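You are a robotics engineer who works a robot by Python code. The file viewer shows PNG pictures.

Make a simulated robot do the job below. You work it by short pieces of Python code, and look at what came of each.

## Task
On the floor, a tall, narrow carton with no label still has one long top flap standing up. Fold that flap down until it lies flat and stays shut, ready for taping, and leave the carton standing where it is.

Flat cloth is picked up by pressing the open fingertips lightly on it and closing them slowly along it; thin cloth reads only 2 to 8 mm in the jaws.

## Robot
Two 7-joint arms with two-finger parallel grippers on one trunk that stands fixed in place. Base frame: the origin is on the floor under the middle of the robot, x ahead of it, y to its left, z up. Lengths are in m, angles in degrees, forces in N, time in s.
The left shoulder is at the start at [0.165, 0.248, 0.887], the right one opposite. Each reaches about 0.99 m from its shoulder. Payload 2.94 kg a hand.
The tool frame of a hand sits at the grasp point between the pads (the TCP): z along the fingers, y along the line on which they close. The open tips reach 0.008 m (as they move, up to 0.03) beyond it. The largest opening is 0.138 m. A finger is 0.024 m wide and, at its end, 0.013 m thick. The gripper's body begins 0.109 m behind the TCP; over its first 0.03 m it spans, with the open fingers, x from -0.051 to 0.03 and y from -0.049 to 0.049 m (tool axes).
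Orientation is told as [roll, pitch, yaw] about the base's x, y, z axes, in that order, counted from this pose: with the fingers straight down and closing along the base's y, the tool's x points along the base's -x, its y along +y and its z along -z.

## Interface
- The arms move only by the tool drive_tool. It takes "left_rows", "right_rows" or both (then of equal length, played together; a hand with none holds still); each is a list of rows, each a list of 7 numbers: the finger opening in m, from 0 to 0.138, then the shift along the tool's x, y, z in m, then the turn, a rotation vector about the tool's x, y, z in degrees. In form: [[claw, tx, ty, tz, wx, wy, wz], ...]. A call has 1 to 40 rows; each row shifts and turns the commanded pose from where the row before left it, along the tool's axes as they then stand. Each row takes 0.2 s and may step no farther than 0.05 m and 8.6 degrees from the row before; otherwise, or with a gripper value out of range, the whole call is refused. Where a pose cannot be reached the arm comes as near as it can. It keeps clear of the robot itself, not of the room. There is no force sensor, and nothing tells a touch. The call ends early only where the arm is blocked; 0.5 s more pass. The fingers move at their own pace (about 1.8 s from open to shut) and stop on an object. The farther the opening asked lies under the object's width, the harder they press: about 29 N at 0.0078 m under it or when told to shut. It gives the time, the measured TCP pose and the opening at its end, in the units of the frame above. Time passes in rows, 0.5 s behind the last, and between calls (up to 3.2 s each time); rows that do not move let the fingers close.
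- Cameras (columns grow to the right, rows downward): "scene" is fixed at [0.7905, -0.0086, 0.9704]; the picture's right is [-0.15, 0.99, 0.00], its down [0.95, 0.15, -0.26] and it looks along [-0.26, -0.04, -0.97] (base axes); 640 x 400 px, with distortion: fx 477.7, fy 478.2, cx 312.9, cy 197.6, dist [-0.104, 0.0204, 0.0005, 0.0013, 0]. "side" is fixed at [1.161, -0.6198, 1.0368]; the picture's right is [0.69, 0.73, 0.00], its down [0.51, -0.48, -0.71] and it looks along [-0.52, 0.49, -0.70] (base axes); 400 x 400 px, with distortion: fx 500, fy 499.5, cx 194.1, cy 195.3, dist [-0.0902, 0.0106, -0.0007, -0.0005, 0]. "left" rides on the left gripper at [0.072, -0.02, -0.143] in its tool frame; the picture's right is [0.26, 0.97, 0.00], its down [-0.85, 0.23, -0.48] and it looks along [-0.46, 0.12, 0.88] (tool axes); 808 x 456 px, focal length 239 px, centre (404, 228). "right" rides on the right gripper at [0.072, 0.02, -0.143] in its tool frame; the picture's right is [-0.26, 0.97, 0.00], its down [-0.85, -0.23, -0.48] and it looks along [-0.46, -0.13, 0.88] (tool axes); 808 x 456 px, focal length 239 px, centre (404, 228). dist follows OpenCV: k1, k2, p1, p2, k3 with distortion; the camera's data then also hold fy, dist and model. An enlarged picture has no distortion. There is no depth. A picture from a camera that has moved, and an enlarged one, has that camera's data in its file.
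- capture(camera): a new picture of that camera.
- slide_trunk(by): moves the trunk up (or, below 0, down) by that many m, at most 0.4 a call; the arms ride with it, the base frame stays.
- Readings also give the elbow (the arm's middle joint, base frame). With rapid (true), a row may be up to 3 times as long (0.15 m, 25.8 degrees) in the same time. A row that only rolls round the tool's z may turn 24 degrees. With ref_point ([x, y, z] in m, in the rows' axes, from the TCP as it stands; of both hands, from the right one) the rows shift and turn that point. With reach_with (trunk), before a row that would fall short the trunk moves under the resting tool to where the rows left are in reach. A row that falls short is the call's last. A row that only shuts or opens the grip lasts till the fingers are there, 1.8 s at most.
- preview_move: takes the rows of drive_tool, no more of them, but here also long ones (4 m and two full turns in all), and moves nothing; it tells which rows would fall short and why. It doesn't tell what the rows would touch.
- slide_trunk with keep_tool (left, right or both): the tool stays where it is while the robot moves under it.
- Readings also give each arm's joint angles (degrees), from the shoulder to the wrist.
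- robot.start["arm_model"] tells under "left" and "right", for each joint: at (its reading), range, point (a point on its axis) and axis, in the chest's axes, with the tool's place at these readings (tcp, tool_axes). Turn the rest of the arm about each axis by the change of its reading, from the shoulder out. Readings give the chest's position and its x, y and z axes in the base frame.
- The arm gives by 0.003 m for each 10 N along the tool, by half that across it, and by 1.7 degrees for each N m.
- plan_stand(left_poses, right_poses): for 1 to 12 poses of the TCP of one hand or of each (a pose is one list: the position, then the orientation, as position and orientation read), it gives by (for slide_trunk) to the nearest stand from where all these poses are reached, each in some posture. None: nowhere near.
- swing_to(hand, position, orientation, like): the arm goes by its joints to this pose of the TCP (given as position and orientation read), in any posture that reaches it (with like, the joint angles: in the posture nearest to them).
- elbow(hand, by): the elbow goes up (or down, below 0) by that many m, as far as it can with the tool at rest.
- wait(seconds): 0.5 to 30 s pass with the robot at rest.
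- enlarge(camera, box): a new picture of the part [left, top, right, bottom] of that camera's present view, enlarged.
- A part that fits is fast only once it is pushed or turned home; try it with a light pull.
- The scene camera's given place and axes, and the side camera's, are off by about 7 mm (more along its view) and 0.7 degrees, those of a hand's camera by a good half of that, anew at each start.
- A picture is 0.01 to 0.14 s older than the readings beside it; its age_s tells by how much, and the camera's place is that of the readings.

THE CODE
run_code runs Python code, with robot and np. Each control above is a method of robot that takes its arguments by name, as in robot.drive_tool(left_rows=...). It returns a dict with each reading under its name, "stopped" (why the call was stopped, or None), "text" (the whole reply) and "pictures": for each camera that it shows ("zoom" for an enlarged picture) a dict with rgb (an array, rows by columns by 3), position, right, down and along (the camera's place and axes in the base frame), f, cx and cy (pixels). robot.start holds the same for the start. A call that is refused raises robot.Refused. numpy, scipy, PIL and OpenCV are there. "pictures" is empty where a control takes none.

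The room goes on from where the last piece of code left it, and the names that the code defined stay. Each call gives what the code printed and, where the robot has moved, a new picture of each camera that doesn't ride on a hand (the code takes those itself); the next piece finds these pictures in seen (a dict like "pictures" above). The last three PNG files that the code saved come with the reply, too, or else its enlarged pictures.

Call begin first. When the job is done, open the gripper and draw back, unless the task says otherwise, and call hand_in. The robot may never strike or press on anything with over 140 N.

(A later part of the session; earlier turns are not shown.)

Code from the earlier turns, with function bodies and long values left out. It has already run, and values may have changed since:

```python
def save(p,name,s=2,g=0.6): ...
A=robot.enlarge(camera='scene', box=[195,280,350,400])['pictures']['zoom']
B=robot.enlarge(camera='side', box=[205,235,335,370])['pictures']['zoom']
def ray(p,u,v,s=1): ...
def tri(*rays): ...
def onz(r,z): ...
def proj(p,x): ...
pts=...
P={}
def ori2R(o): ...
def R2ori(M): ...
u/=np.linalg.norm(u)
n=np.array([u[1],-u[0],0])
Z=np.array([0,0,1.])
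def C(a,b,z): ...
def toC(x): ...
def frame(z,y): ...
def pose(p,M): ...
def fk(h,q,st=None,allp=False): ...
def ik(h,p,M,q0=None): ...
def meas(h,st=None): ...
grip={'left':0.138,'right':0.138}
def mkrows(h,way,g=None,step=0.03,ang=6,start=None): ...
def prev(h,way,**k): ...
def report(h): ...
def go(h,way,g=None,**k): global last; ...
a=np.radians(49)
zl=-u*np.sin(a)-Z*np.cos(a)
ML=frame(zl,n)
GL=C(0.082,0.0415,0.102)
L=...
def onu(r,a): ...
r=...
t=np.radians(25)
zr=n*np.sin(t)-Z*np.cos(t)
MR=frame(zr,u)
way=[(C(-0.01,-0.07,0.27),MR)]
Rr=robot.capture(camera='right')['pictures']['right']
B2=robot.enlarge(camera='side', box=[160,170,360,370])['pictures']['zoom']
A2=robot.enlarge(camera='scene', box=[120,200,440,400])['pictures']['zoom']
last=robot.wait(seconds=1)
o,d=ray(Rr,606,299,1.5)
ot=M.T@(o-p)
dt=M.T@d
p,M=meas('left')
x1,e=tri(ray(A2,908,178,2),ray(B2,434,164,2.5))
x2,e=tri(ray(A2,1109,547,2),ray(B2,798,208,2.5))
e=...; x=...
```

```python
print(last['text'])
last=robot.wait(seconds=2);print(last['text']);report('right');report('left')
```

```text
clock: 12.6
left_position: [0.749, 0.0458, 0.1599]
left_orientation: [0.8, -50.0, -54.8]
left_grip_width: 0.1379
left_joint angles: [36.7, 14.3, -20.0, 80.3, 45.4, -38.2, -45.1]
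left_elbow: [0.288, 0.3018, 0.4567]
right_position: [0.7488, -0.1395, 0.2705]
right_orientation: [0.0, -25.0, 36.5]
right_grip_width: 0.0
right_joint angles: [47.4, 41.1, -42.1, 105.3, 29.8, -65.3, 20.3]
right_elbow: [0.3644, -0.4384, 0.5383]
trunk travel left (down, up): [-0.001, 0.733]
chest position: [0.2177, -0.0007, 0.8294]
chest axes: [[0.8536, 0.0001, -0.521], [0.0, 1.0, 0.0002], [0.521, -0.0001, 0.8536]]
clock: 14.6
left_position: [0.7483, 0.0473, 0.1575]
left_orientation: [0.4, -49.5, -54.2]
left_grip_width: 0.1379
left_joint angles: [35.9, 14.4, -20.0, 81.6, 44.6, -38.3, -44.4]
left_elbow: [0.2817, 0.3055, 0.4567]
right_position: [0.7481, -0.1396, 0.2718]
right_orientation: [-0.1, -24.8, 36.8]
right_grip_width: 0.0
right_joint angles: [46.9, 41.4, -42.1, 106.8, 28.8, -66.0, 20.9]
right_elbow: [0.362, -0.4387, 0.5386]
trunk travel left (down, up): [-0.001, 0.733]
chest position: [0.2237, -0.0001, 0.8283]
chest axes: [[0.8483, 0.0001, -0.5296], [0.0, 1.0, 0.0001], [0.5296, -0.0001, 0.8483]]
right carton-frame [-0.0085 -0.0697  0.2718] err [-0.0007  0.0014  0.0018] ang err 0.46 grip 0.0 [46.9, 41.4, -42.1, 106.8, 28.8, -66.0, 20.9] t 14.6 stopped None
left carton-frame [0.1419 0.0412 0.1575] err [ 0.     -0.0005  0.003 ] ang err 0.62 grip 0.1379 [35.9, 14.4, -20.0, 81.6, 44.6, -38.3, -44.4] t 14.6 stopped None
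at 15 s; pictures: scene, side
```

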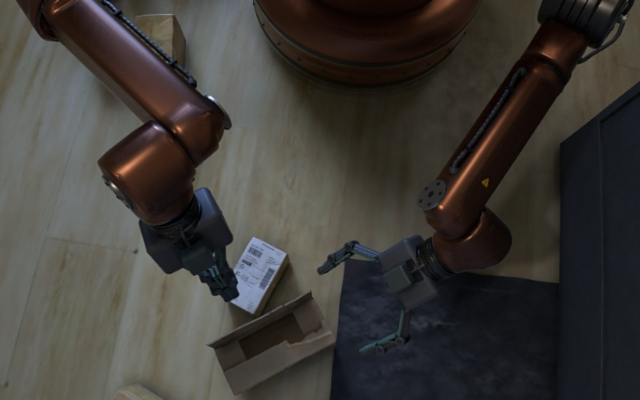

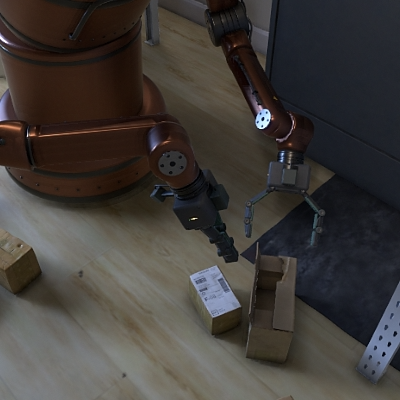

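```python
for i in range(5):
    last=robot.wait(seconds=1.5);print(last['clock'],last['chest position'],last['chest axes'][0],last['left_position'],last['right_position'])
report('right');report('left')
```

```text
16.1 [0.2206, -0.0003, 0.8281] [0.8509, 0.0001, -0.5254] [0.7482, 0.0484, 0.1527] [0.7481, -0.1403, 0.269]
17.6 [0.2238, 0.0001, 0.8277] [0.8488, 0.0001, -0.5287] [0.7476, 0.0475, 0.156] [0.7483, -0.1393, 0.2701]
19.1 [0.2219, -0.0009, 0.8275] [0.8504, 0.0001, -0.5261] [0.7487, 0.0473, 0.1548] [0.7487, -0.1409, 0.2713]
20.6 [0.222, -0.0009, 0.8274] [0.8503, 0.0001, -0.5263] [0.7484, 0.0482, 0.1546] [0.7481, -0.1407, 0.2695]
22.1 [0.2221, -0.0009, 0.8274] [0.8502, 0.0001, -0.5264] [0.7487, 0.048, 0.1549] [0.7478, -0.1402, 0.2696]
right carton-frame [-0.0088 -0.0703  0.2696] err [-0.001   0.0008 -0.0004] ang err 0.51 grip 0.0 [47.0, 41.1, -42.0, 106.0, 29.0, -65.9, 20.7] t 22.1 stopped None
left carton-frame [0.1422 0.0419 0.1549] err [0.0004 0.0002 0.0004] ang err 0.41 grip 0.1379 [36.1, 13.4, -18.9, 80.6, 44.5, -39.1, -45.6] t 22.1 stopped None
at 22 s; pictures: scene, side
```

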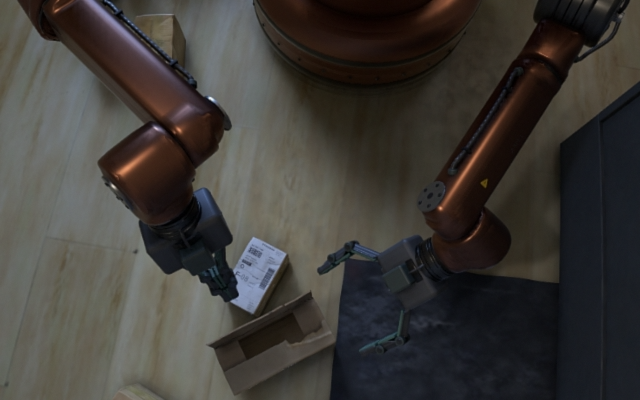

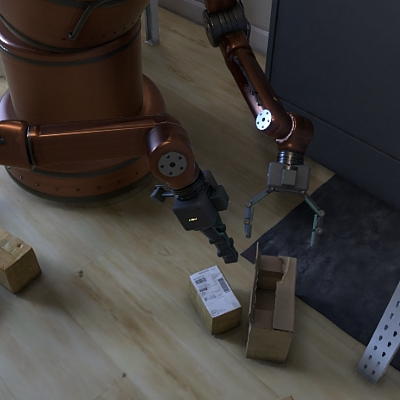

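```python
Rr=robot.capture(camera='right')['pictures']['right']
RZ=robot.enlarge(camera='right',box=[320,130,530,260])['pictures']['zoom'];save(RZ,'r.png',1.5)
B2=robot.enlarge(camera='side', box=[200,190,340,330])['pictures']['zoom'];save(B2,'b.png',2.5)
A2=robot.enlarge(camera='scene', box=[170,225,426,385])['pictures']['zoom'];save(A2,'a.png',2)
print(RZ['rgb'].shape)
```

```text
(456, 808, 3)
at 22 s; pictures: r.png, b.png, a.png
```

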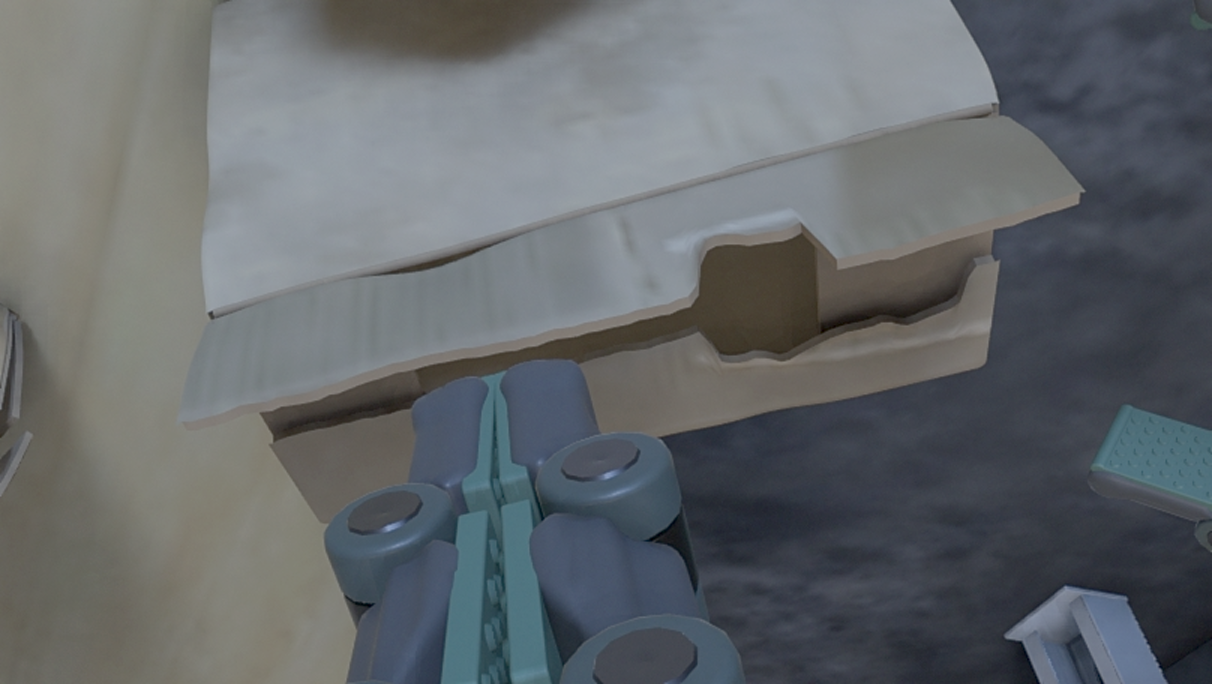

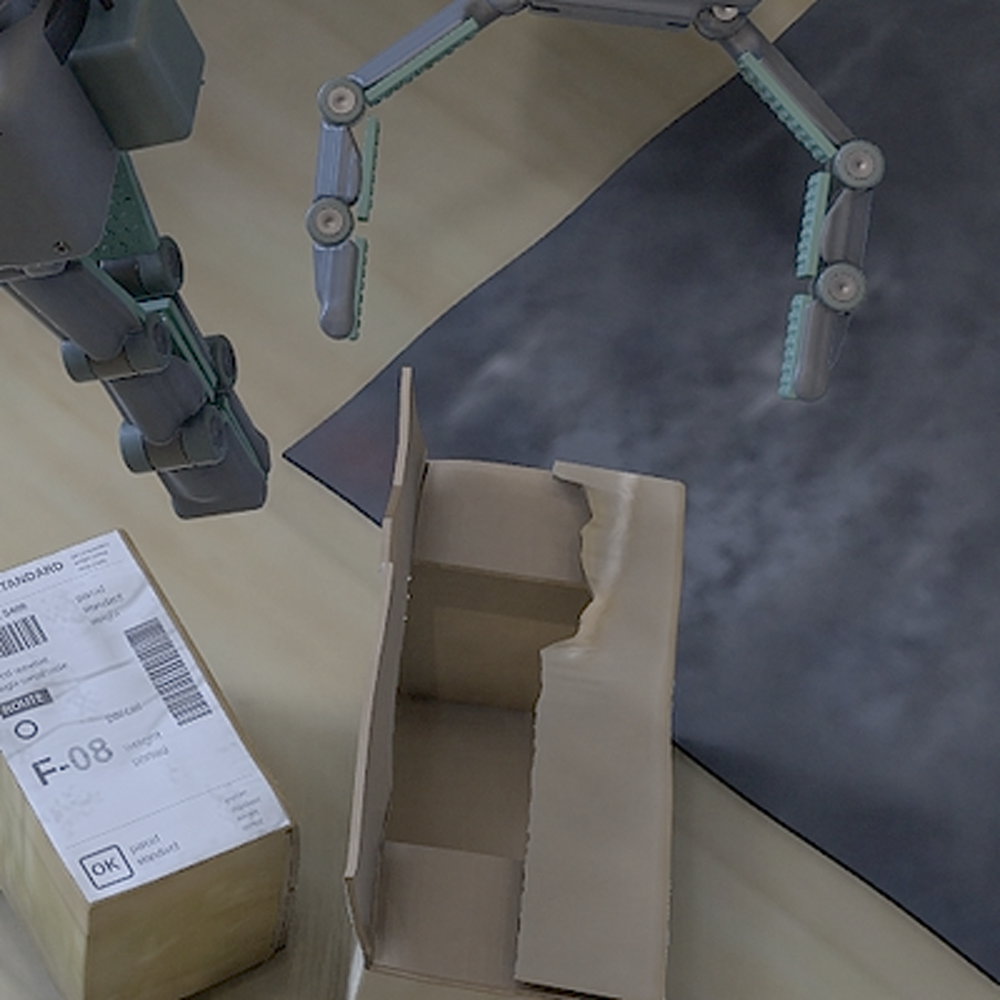

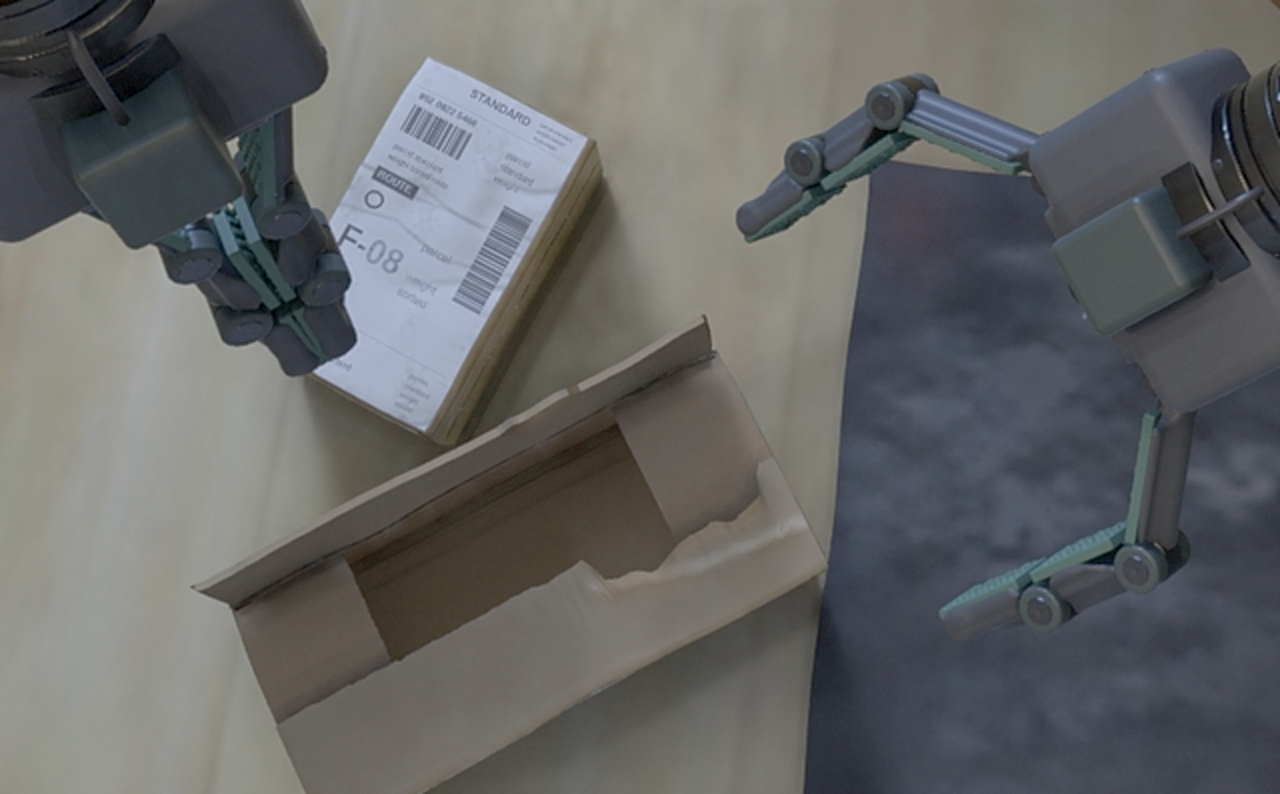

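```python
p,M=meas('right')
o,d=ray(RZ,495,375,1.5);ot=M.T@(o-p);dt=M.T@d
print('hand cam', ot+dt*(0.012-ot[0])/dt[0])
x,e=tri(ray(A2,297,375,2),ray(B2,263,508,2.5));print('R tip corner',M.T@(x-p),toC(x),e)
p,M=meas('left')
for a_,b_ in [((748,240),(358,338)),((941,611),(782,396)),((804,160),(329,220)),((1042,608),(841,286)),((887,104),(341,101)),((1139,568),(859,164))]:
    x,e=tri(ray(A2,*a_,2),ray(B2,*b_,2.5));print(M.T@(x-p),toC(x),e)
for k,px in {'hR':(211,316),'tipR':(180,424),'tipL':(1082,198),'hL':(997,110),'fL':(986,366),'eL':(998,262),'eR':(271,443)}.items():
    x,e=tri(ray(A,*pts[k][0],2),ray(B,*pts[k][1],2.5),ray(RZ,*px,1.5));print(k,toC(x),e,toC(onz(ray(RZ,*px,1.5),P[k][2])))
```

```text
hand cam [0.012  0.0027 0.0109]
R tip corner [-0.0148 -0.0167  0.0248] [-0.0255 -0.0466  0.2532] [0.0012, 0.0012]
[-0.0197 -0.0689  0.0115] [ 0.1209 -0.0271  0.162 ] [0.0014, 0.0014]
[-0.0179  0.069   0.012 ] [0.1212 0.1108 0.1609] [0.0002, 0.0002]
[-0.0195 -0.0825 -0.0254] [ 0.1491 -0.0407  0.1859] [0.0009, 0.0009]
[-0.0186  0.0823 -0.0256] [0.1491 0.1241 0.186 ] [0.0013, 0.0013]
[-0.0179 -0.0836 -0.0648] [ 0.18   -0.0418  0.2105] [0.0009, 0.0009]
[-0.0179  0.0834 -0.0654] [0.1797 0.1253 0.2116] [0.0014, 0.0014]
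hR [-0.0903  0.0009  0.1342] [0.0043, 0.0019, 0.0059] [-0.0841  0.0014  0.1366]
tipR [-0.0906 -0.0089  0.179 ] [0.0041, 0.0009, 0.0047] [-0.0843 -0.0107  0.1823]
tipL [ 0.0984 -0.0104  0.1814] [0.0034, 0.0036, 0.0063] [ 0.1058 -0.0081  0.1805]
hL [0.0977 0.0002 0.1373] [0.0038, 0.0035, 0.0067] [0.1049 0.0016 0.137 ]
fL [0.099  0.0819 0.1422] [0.0044, 0.0031, 0.0068] [0.1057 0.0815 0.1436]
eL [0.0984 0.0409 0.1443] [0.0042, 0.0032, 0.0068] [0.1054 0.0415 0.1449]
eR [-0.0914  0.0427  0.141 ] [0.0043, 0.002, 0.0059] [-0.0852  0.0433  0.1431]
at 22 s; pictures: none, as the robot has not moved
```

```python
GL=C(0.085,0.041,0.098)
r=prev('left',[(GL,ML)])
go('left',[(GL,ML)],g=0.125,step=0.006)
last=robot.wait(seconds=3);report('left')
def look(hand=None):
    global A2,B2,H
    B2=robot.enlarge(camera='side', box=[200,220,350,370])['pictures']['zoom'];save(B2,'b.png',2.5)
    A2=robot.enlarge(camera='scene', box=[170,240,426,400])['pictures']['zoom'];save(A2,'a.png',2)
    if hand:
        H=robot.enlarge(camera=hand,box=[280,120,540,300])['pictures']['zoom'];save(H,'h.png',1.5)
look('left')
```

```text
every row is in reach
left carton-frame [0.0855 0.0404 0.1016] err [-0.0008  0.0001  0.0036] ang err 1.39 grip 0.1249 [44.1, 8.2, -19.0, 64.0, 50.4, -31.3, -55.8] t 27.3 stopped None
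left carton-frame [0.0853 0.0411 0.1022] err [-0.0001  0.0003  0.0042] ang err 1.45 grip 0.1249 [43.9, 8.2, -18.9, 64.6, 50.2, -31.4, -55.6] t 30.3 stopped None
at 30 s; pictures: scene, side, b.png, a.png, h.png
```

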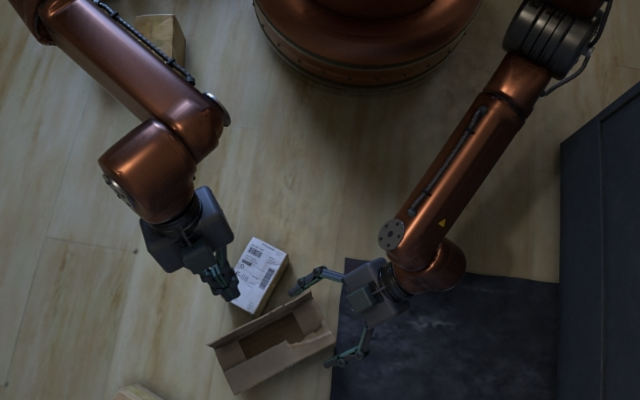

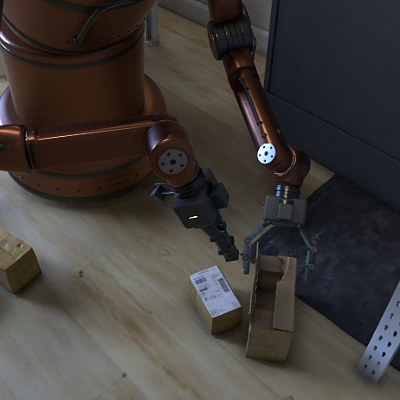

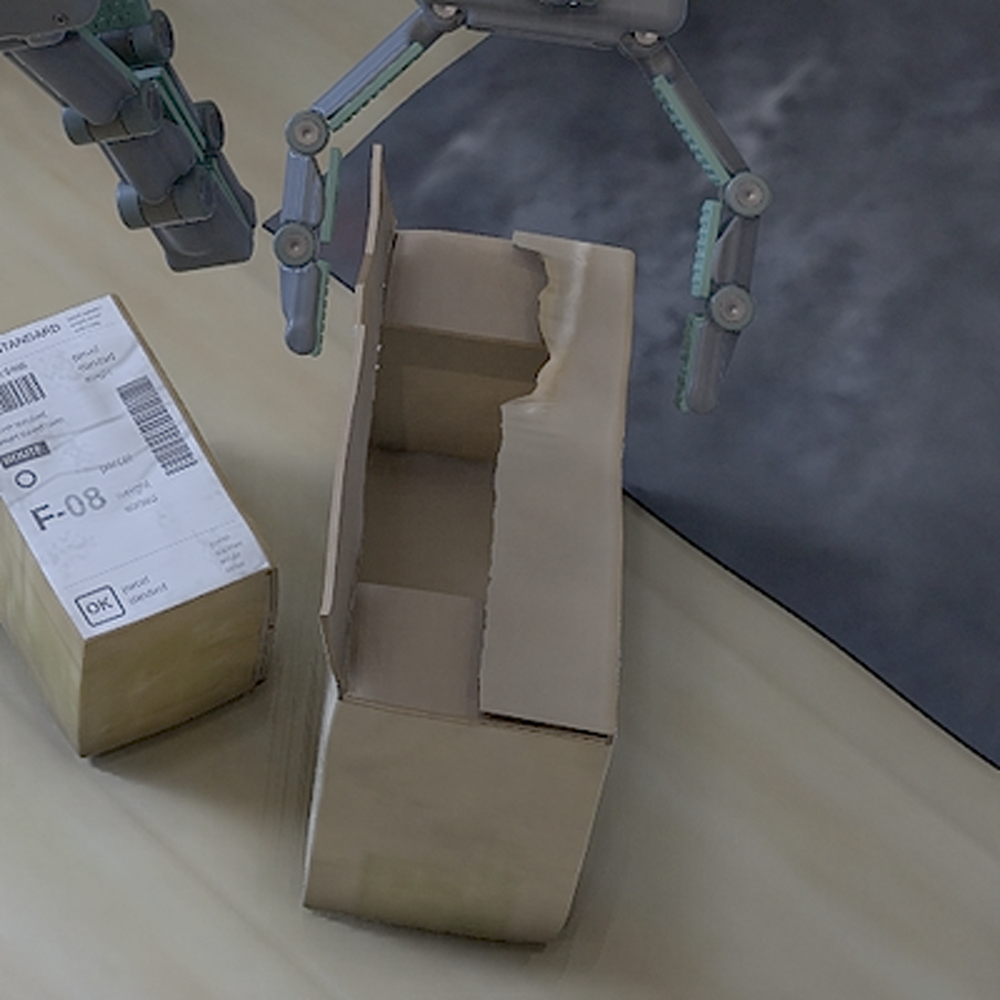

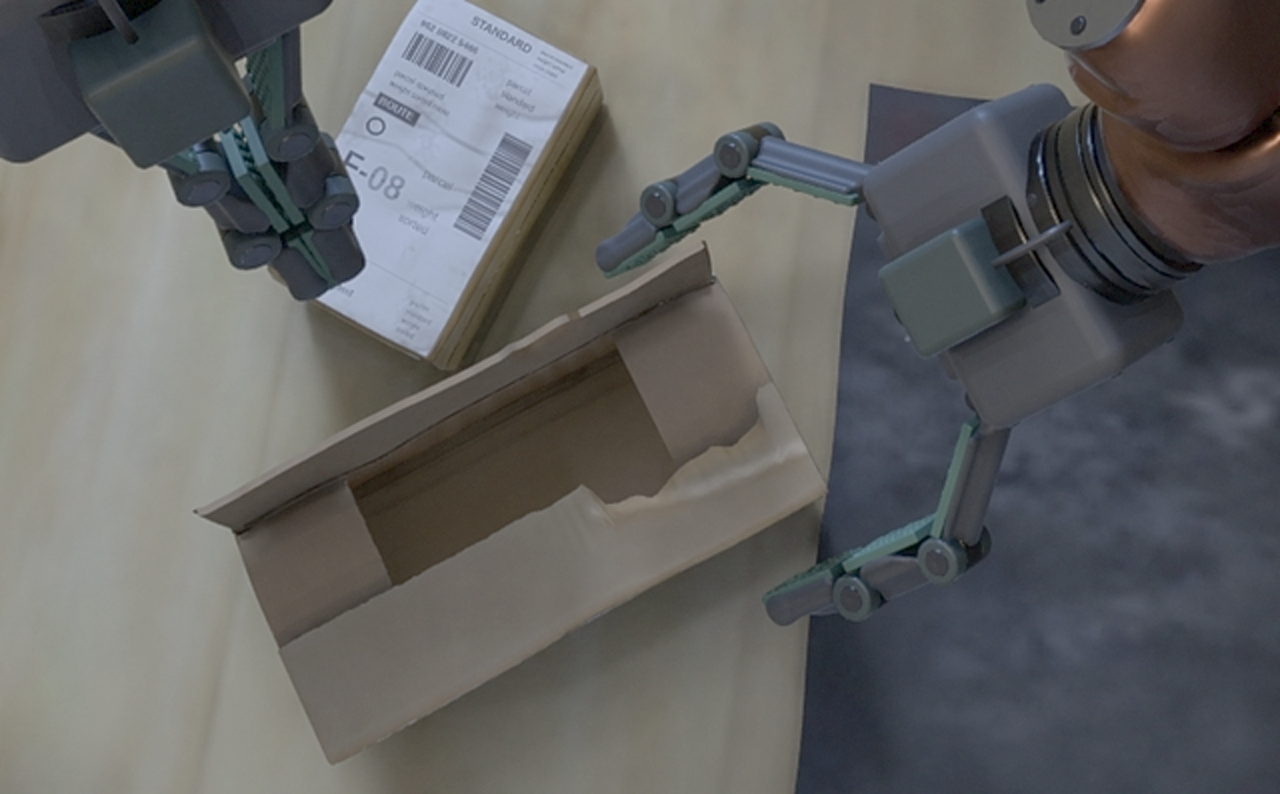

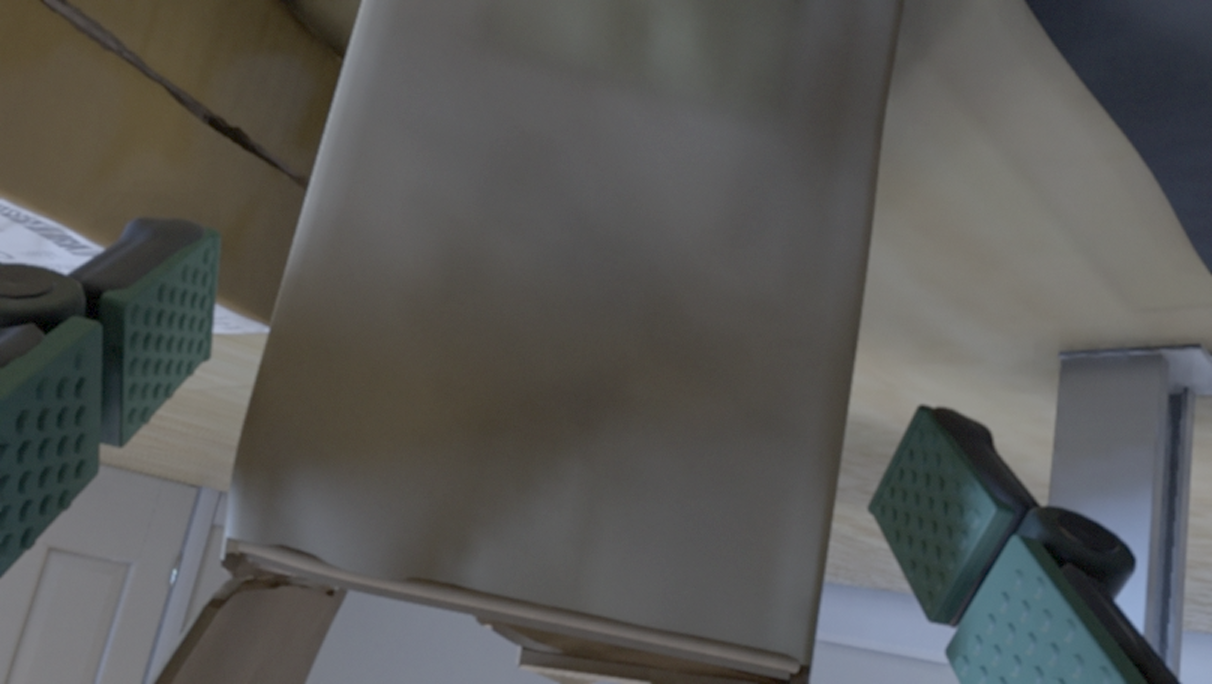

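```python
for px in [(228,500),(300,220),(815,640),(870,240),(228,542),(805,668)]:
    print(px,toC(onu(ray(H,*px,1.5),0.100)))
p,M=meas('left')
for px,xx in [((219,232),.012),((211,355),-.012),((922,407),.012),((869,508),-.012)]:
    o,d=ray(H,*px,1.5);ot=M.T@(o-p);dt=M.T@d
    q=ot+dt*(0.014-ot[2])/dt[2];print(px,q,toC(p+M@q))
GL=C(0.085,0.041,0.093)
go('left',[(GL,ML)],g=0.105,step=0.002)
last=robot.wait(seconds=3);report('left');print(last['left_orientation'],R2ori(ML),last['chest position'])
```

```text
(228, 500) [ 0.1    -0.011   0.1335]
(300, 220) [ 0.1    -0.0122  0.0886]
(815, 640) [0.1    0.0817 0.1359]
(870, 240) [0.1    0.0812 0.0669]
(228, 542) [ 0.1    -0.0094  0.1395]
(805, 668) [0.1    0.0807 0.1404]
(219, 232) [ 0.0074 -0.0709  0.014 ] [ 0.0802 -0.0298  0.0874]
(211, 355) [-0.0174 -0.0705  0.014 ] [ 0.0644 -0.0297  0.1064]
(922, 407) [0.0077 0.0646 0.014 ] [0.0785 0.1056 0.0875]
(869, 508) [-0.0171  0.0643  0.014 ] [0.0627 0.105  0.1065]
left carton-frame [0.0854 0.0414 0.095 ] err [0.     0.0006 0.002 ] ang err 1.14 grip 0.1049 [43.9, 7.8, -18.0, 64.1, 50.6, -31.6, -56.7] t 33.2 stopped None
left carton-frame [0.086  0.0414 0.0929] err [-0.0003  0.0011 -0.0001] ang err 1.34 grip 0.1049 [44.2, 7.9, -18.3, 63.5, 51.3, -31.3, -57.4] t 36.2 stopped None
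[-0.3, -50.0, -54.3] [ -0.     -49.     -53.6501] [0.2543, -0.0002, 0.8267]
at 36 s; pictures: scene, side
```

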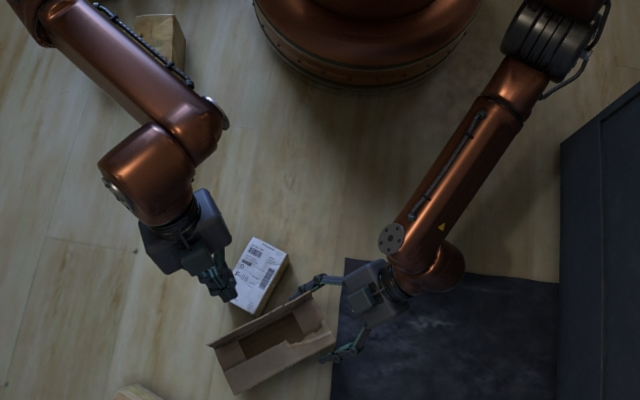

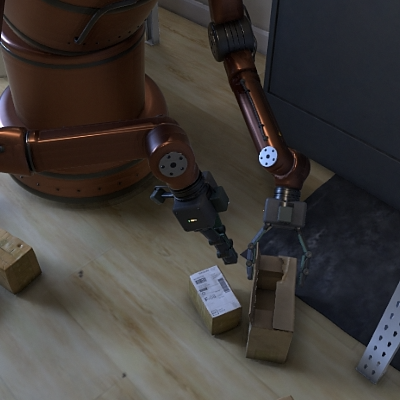

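```python
HZ=0.136;HN=0.001;TIP=0.025
def Rtool(t): 
    t=np.radians(t);return frame(n*np.sin(t)-Z*np.cos(t),u)
def rp(phi,r,t=25,uu=0.003,gap=0,edge=None):
    M=Rtool(t);f=np.radians(phi)
    c=C(uu,HN+r*np.cos(f)-(0.003+gap)*np.sin(f),HZ+r*np.sin(f)+(0.003+gap)*np.cos(f))
    if edge is None: edge=-1 if phi>=t else 1
    return c-TIP*M[:,2]-0.012*edge*M[:,0],M
w=[rp(102,0.07,gap=0.02),rp(102,0.032,gap=0.014)]
print([toC(x[0]) for x in w])
prev('right',w+[rp(p_,0.033) for p_ in (100,80,60,40,25)]+[rp(0,0.027)])
go('left',[(C(0.085,0.040,0.093),ML)],step=0.002)
go('right',w,step=0.005)
last=robot.wait(seconds=4);report('left');report('right');print(last['chest position'])
look('right')
```

```text
[array([ 0.003 , -0.0575,  0.2173]), array([ 0.003 , -0.0437,  0.1814])]
every row is in reach
left carton-frame [0.0859 0.0397 0.093 ] err [-0.0008  0.0006  0.    ] ang err 0.99 grip 0.1049 [44.1, 7.7, -18.2, 63.4, 50.6, -31.4, -56.5] t 39.2 stopped None
right carton-frame [ 0.0031 -0.0432  0.1813] err [ 0.0004  0.0004 -0.0001] ang err 0.46 grip 0.0 [46.4, 33.9, -44.9, 94.0, 21.6, -57.1, 19.8] t 43.7 stopped None
left carton-frame [0.0876 0.0393 0.0958] err [-0.0021  0.0017  0.0028] ang err 1.10 grip 0.1049 [43.8, 7.9, -18.4, 64.4, 49.9, -31.7, -56.2] t 47.7 stopped None
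right carton-frame [ 0.0036 -0.0432  0.181 ] err [ 0.0001  0.0008 -0.0004] ang err 0.31 grip 0.0 [46.4, 33.9, -44.9, 93.9, 21.6, -56.9, 19.7] t 47.7 stopped None
[0.2535, 0.0007, 0.8271]
at 48 s; pictures: scene, side, b.png, a.png, h.png
```

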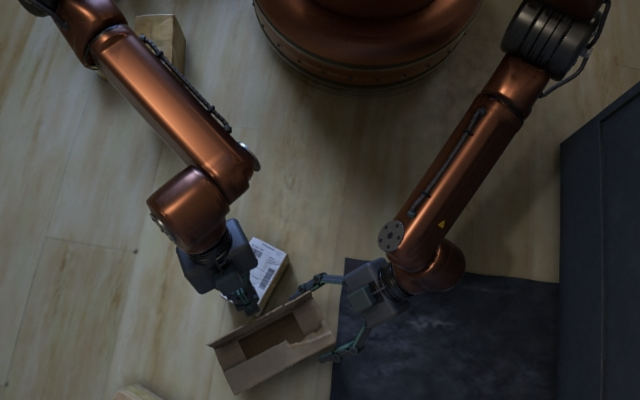

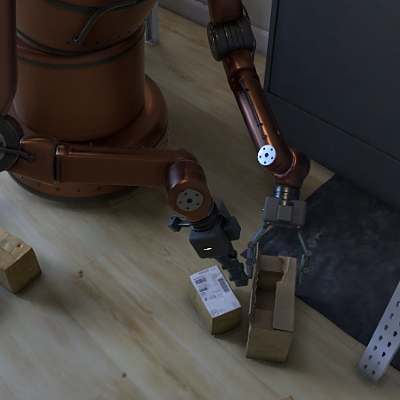

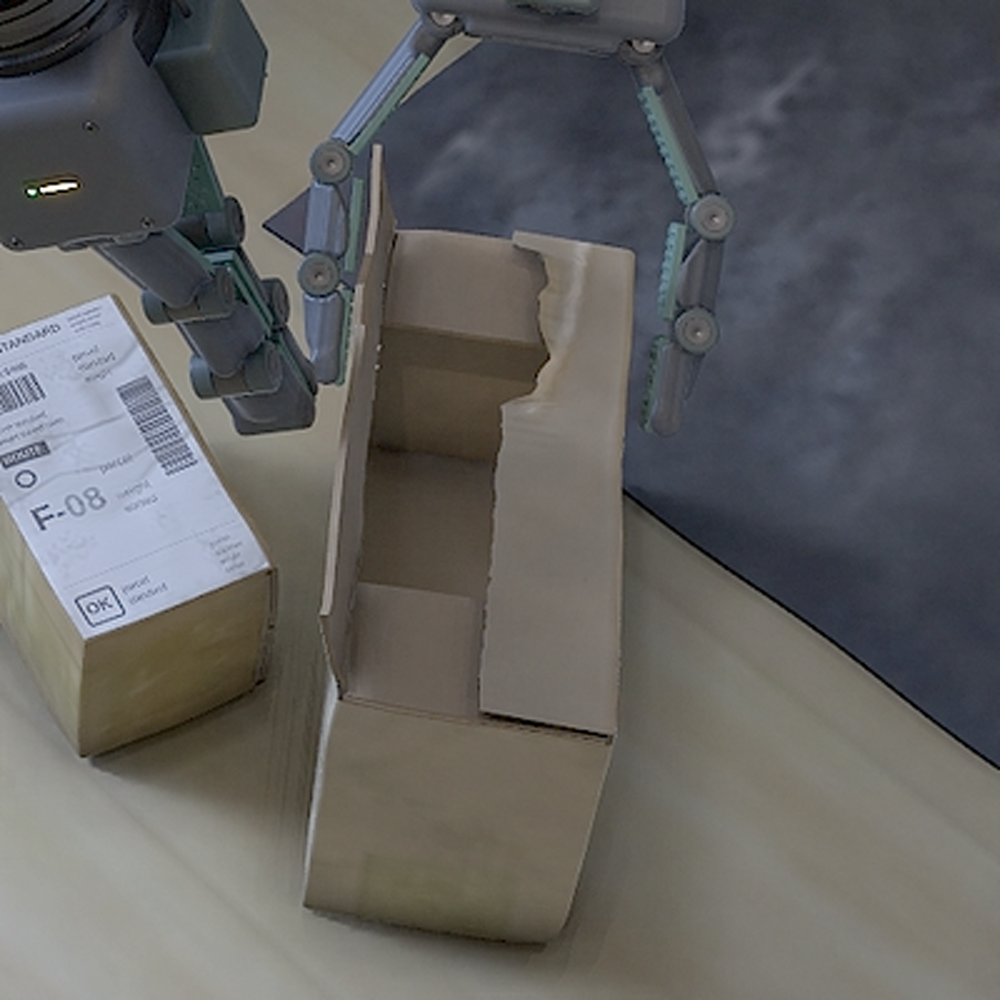

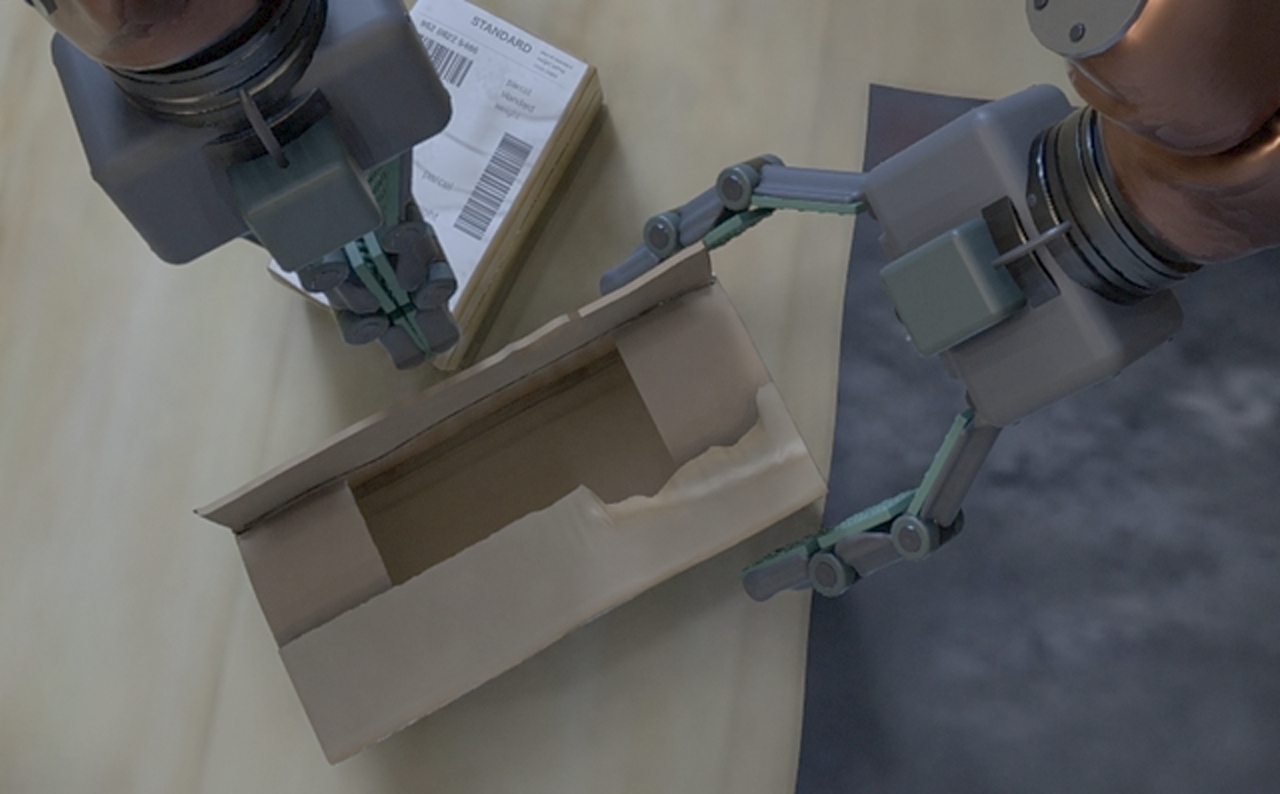

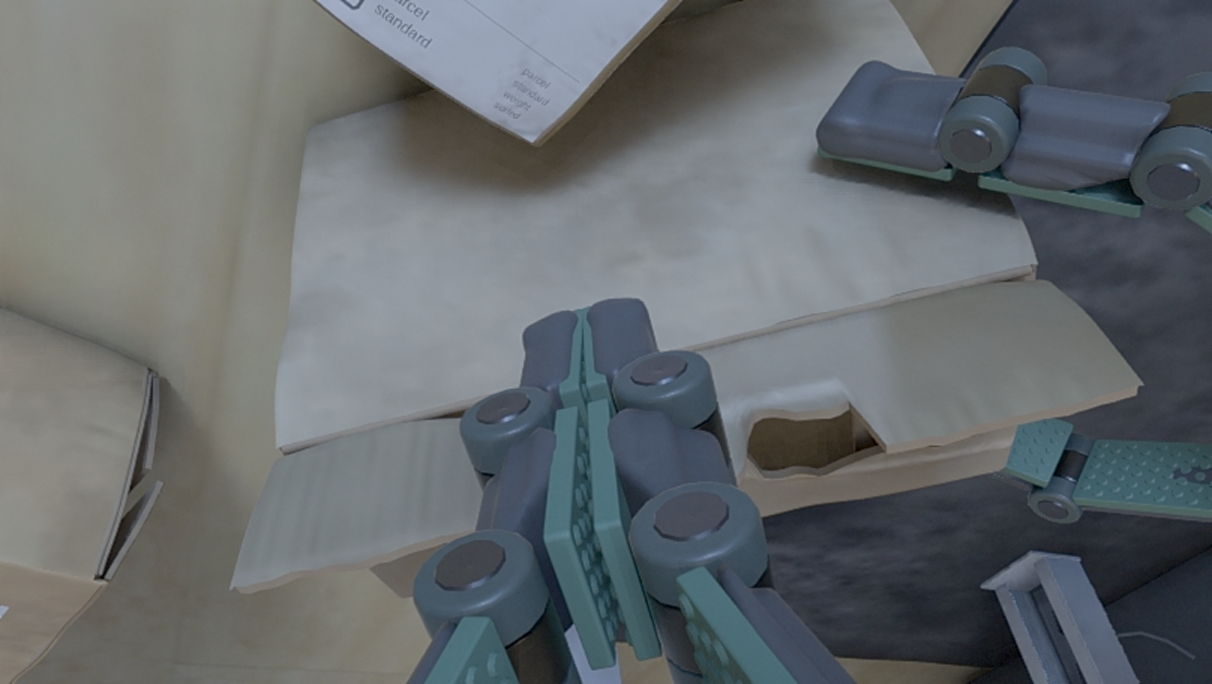

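```python
def setg(h,g,k=3):
    global last
    grip[h]=g;last=robot.drive_tool(**{h+'_rows':[[g,0,0,0,0,0,0]]*k});report(h)
for g in (0.095,0.090,0.086,0.082):
    setg('left',g)
look('right')
```

```text
left carton-frame [0.0861 0.0394 0.0937] err [-0.0012  0.0006  0.0007] ang err 1.18 grip 0.0947 [44.0, 7.8, -18.3, 63.7, 50.8, -31.0, -56.8] t 49.4 stopped None
left carton-frame [0.0861 0.0394 0.0934] err [-0.0012  0.0006  0.0004] ang err 1.13 grip 0.0901 [43.9, 7.8, -18.3, 63.9, 50.5, -31.1, -56.6] t 50.9 stopped None
left carton-frame [0.0861 0.039  0.0935] err [-0.0015  0.0003  0.0005] ang err 0.95 grip 0.0875 [43.9, 7.7, -18.3, 64.0, 50.2, -31.3, -56.3] t 51.6 stopped None
left carton-frame [0.0876 0.0422 0.0941] err [0.0002 0.0035 0.0011] ang err 1.03 grip 0.0864 [44.2, 8.0, -18.5, 63.6, 50.6, -31.2, -56.6] t 53.1 stopped None
at 53 s; pictures: scene, side, b.png, a.png, h.png
```

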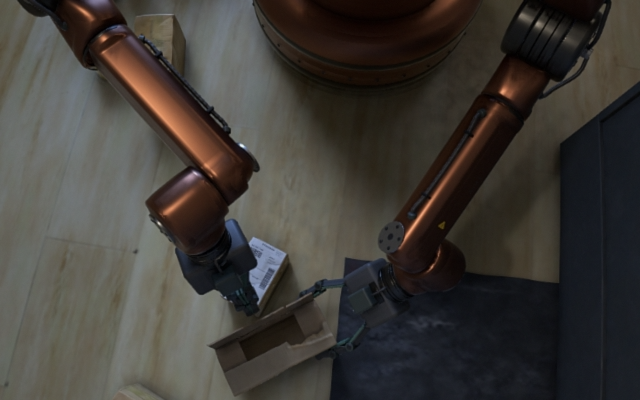

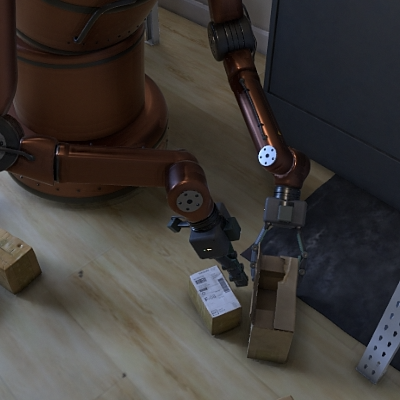

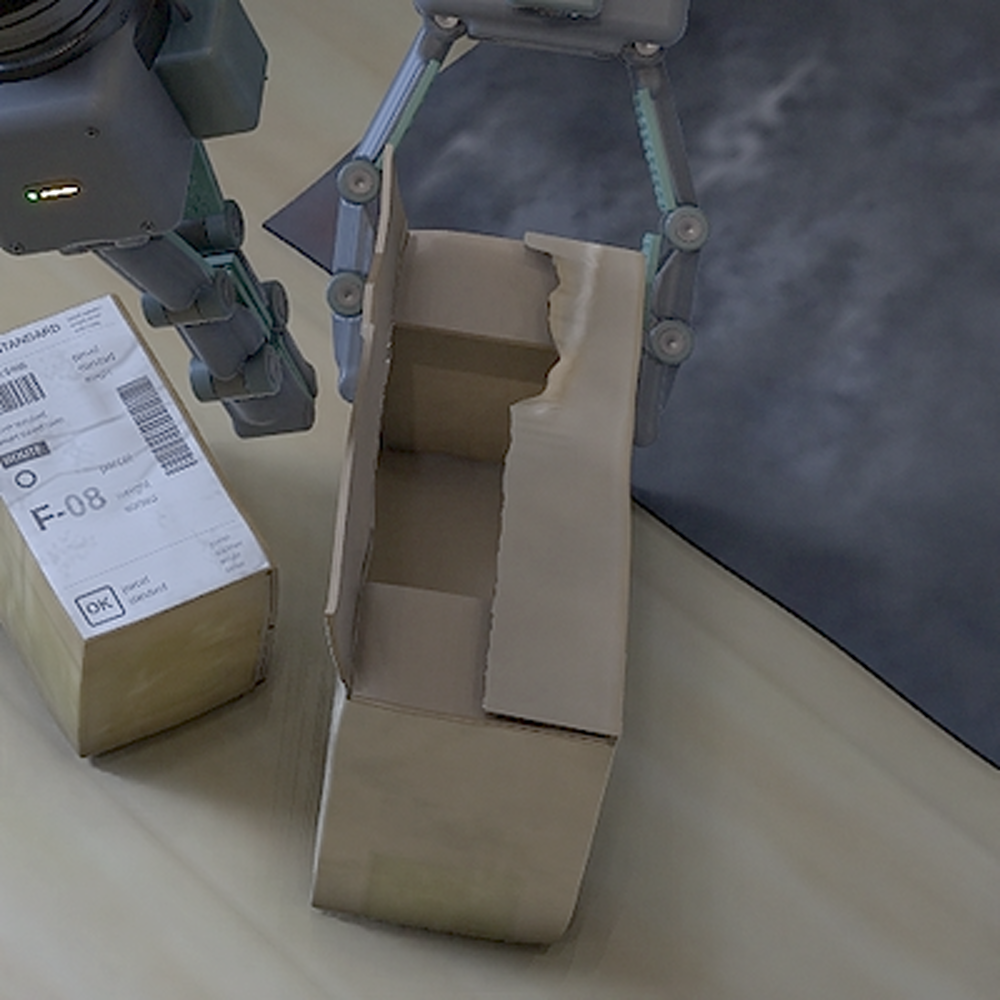

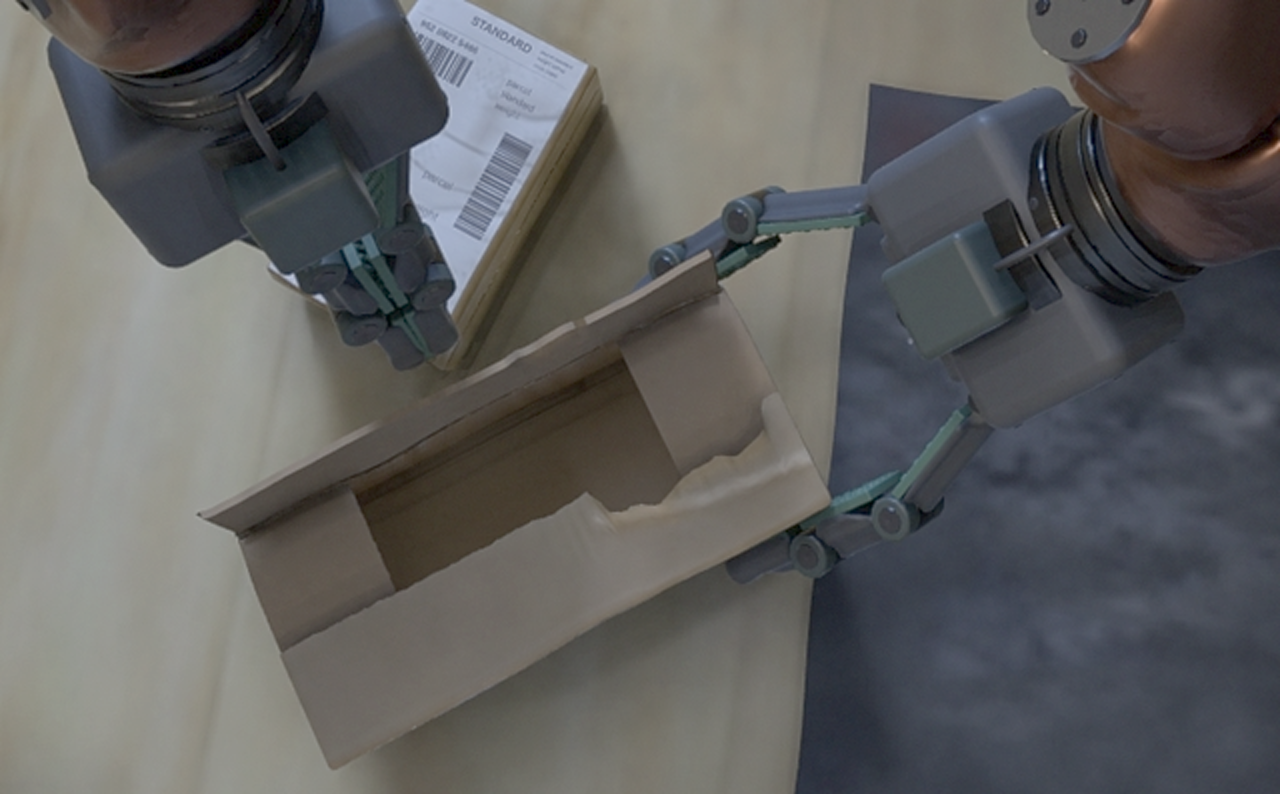

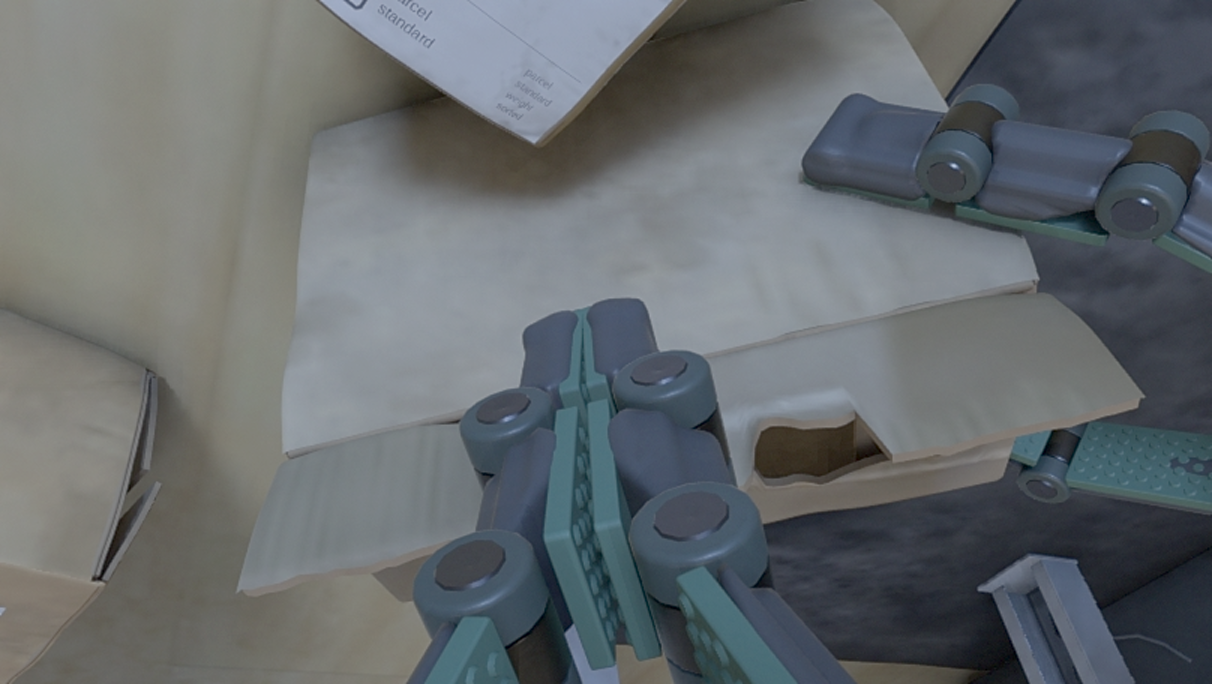

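```python
HN=0.002
w=[rp(102,0.033)]+[rp(p_,0.034) for p_ in (95,85,75,65,55)]
go('right',w,step=0.003);report('left')
look('right')
```

```text
right carton-frame [ 0.0041 -0.0026  0.1818] err [-0.0008  0.0007 -0.0014] ang err 0.39 grip 0.0 [51.7, 30.5, -45.7, 87.6, 23.6, -56.9, 18.6] t 56.8 stopped None
left carton-frame [0.0879 0.0423 0.0941] err [0.0001 0.0038 0.0011] ang err 0.94 grip 0.0864 [44.1, 8.0, -18.4, 63.6, 50.6, -31.4, -56.5] t 56.8 stopped None
at 57 s; pictures: scene, side, b.png, a.png, h.png
```

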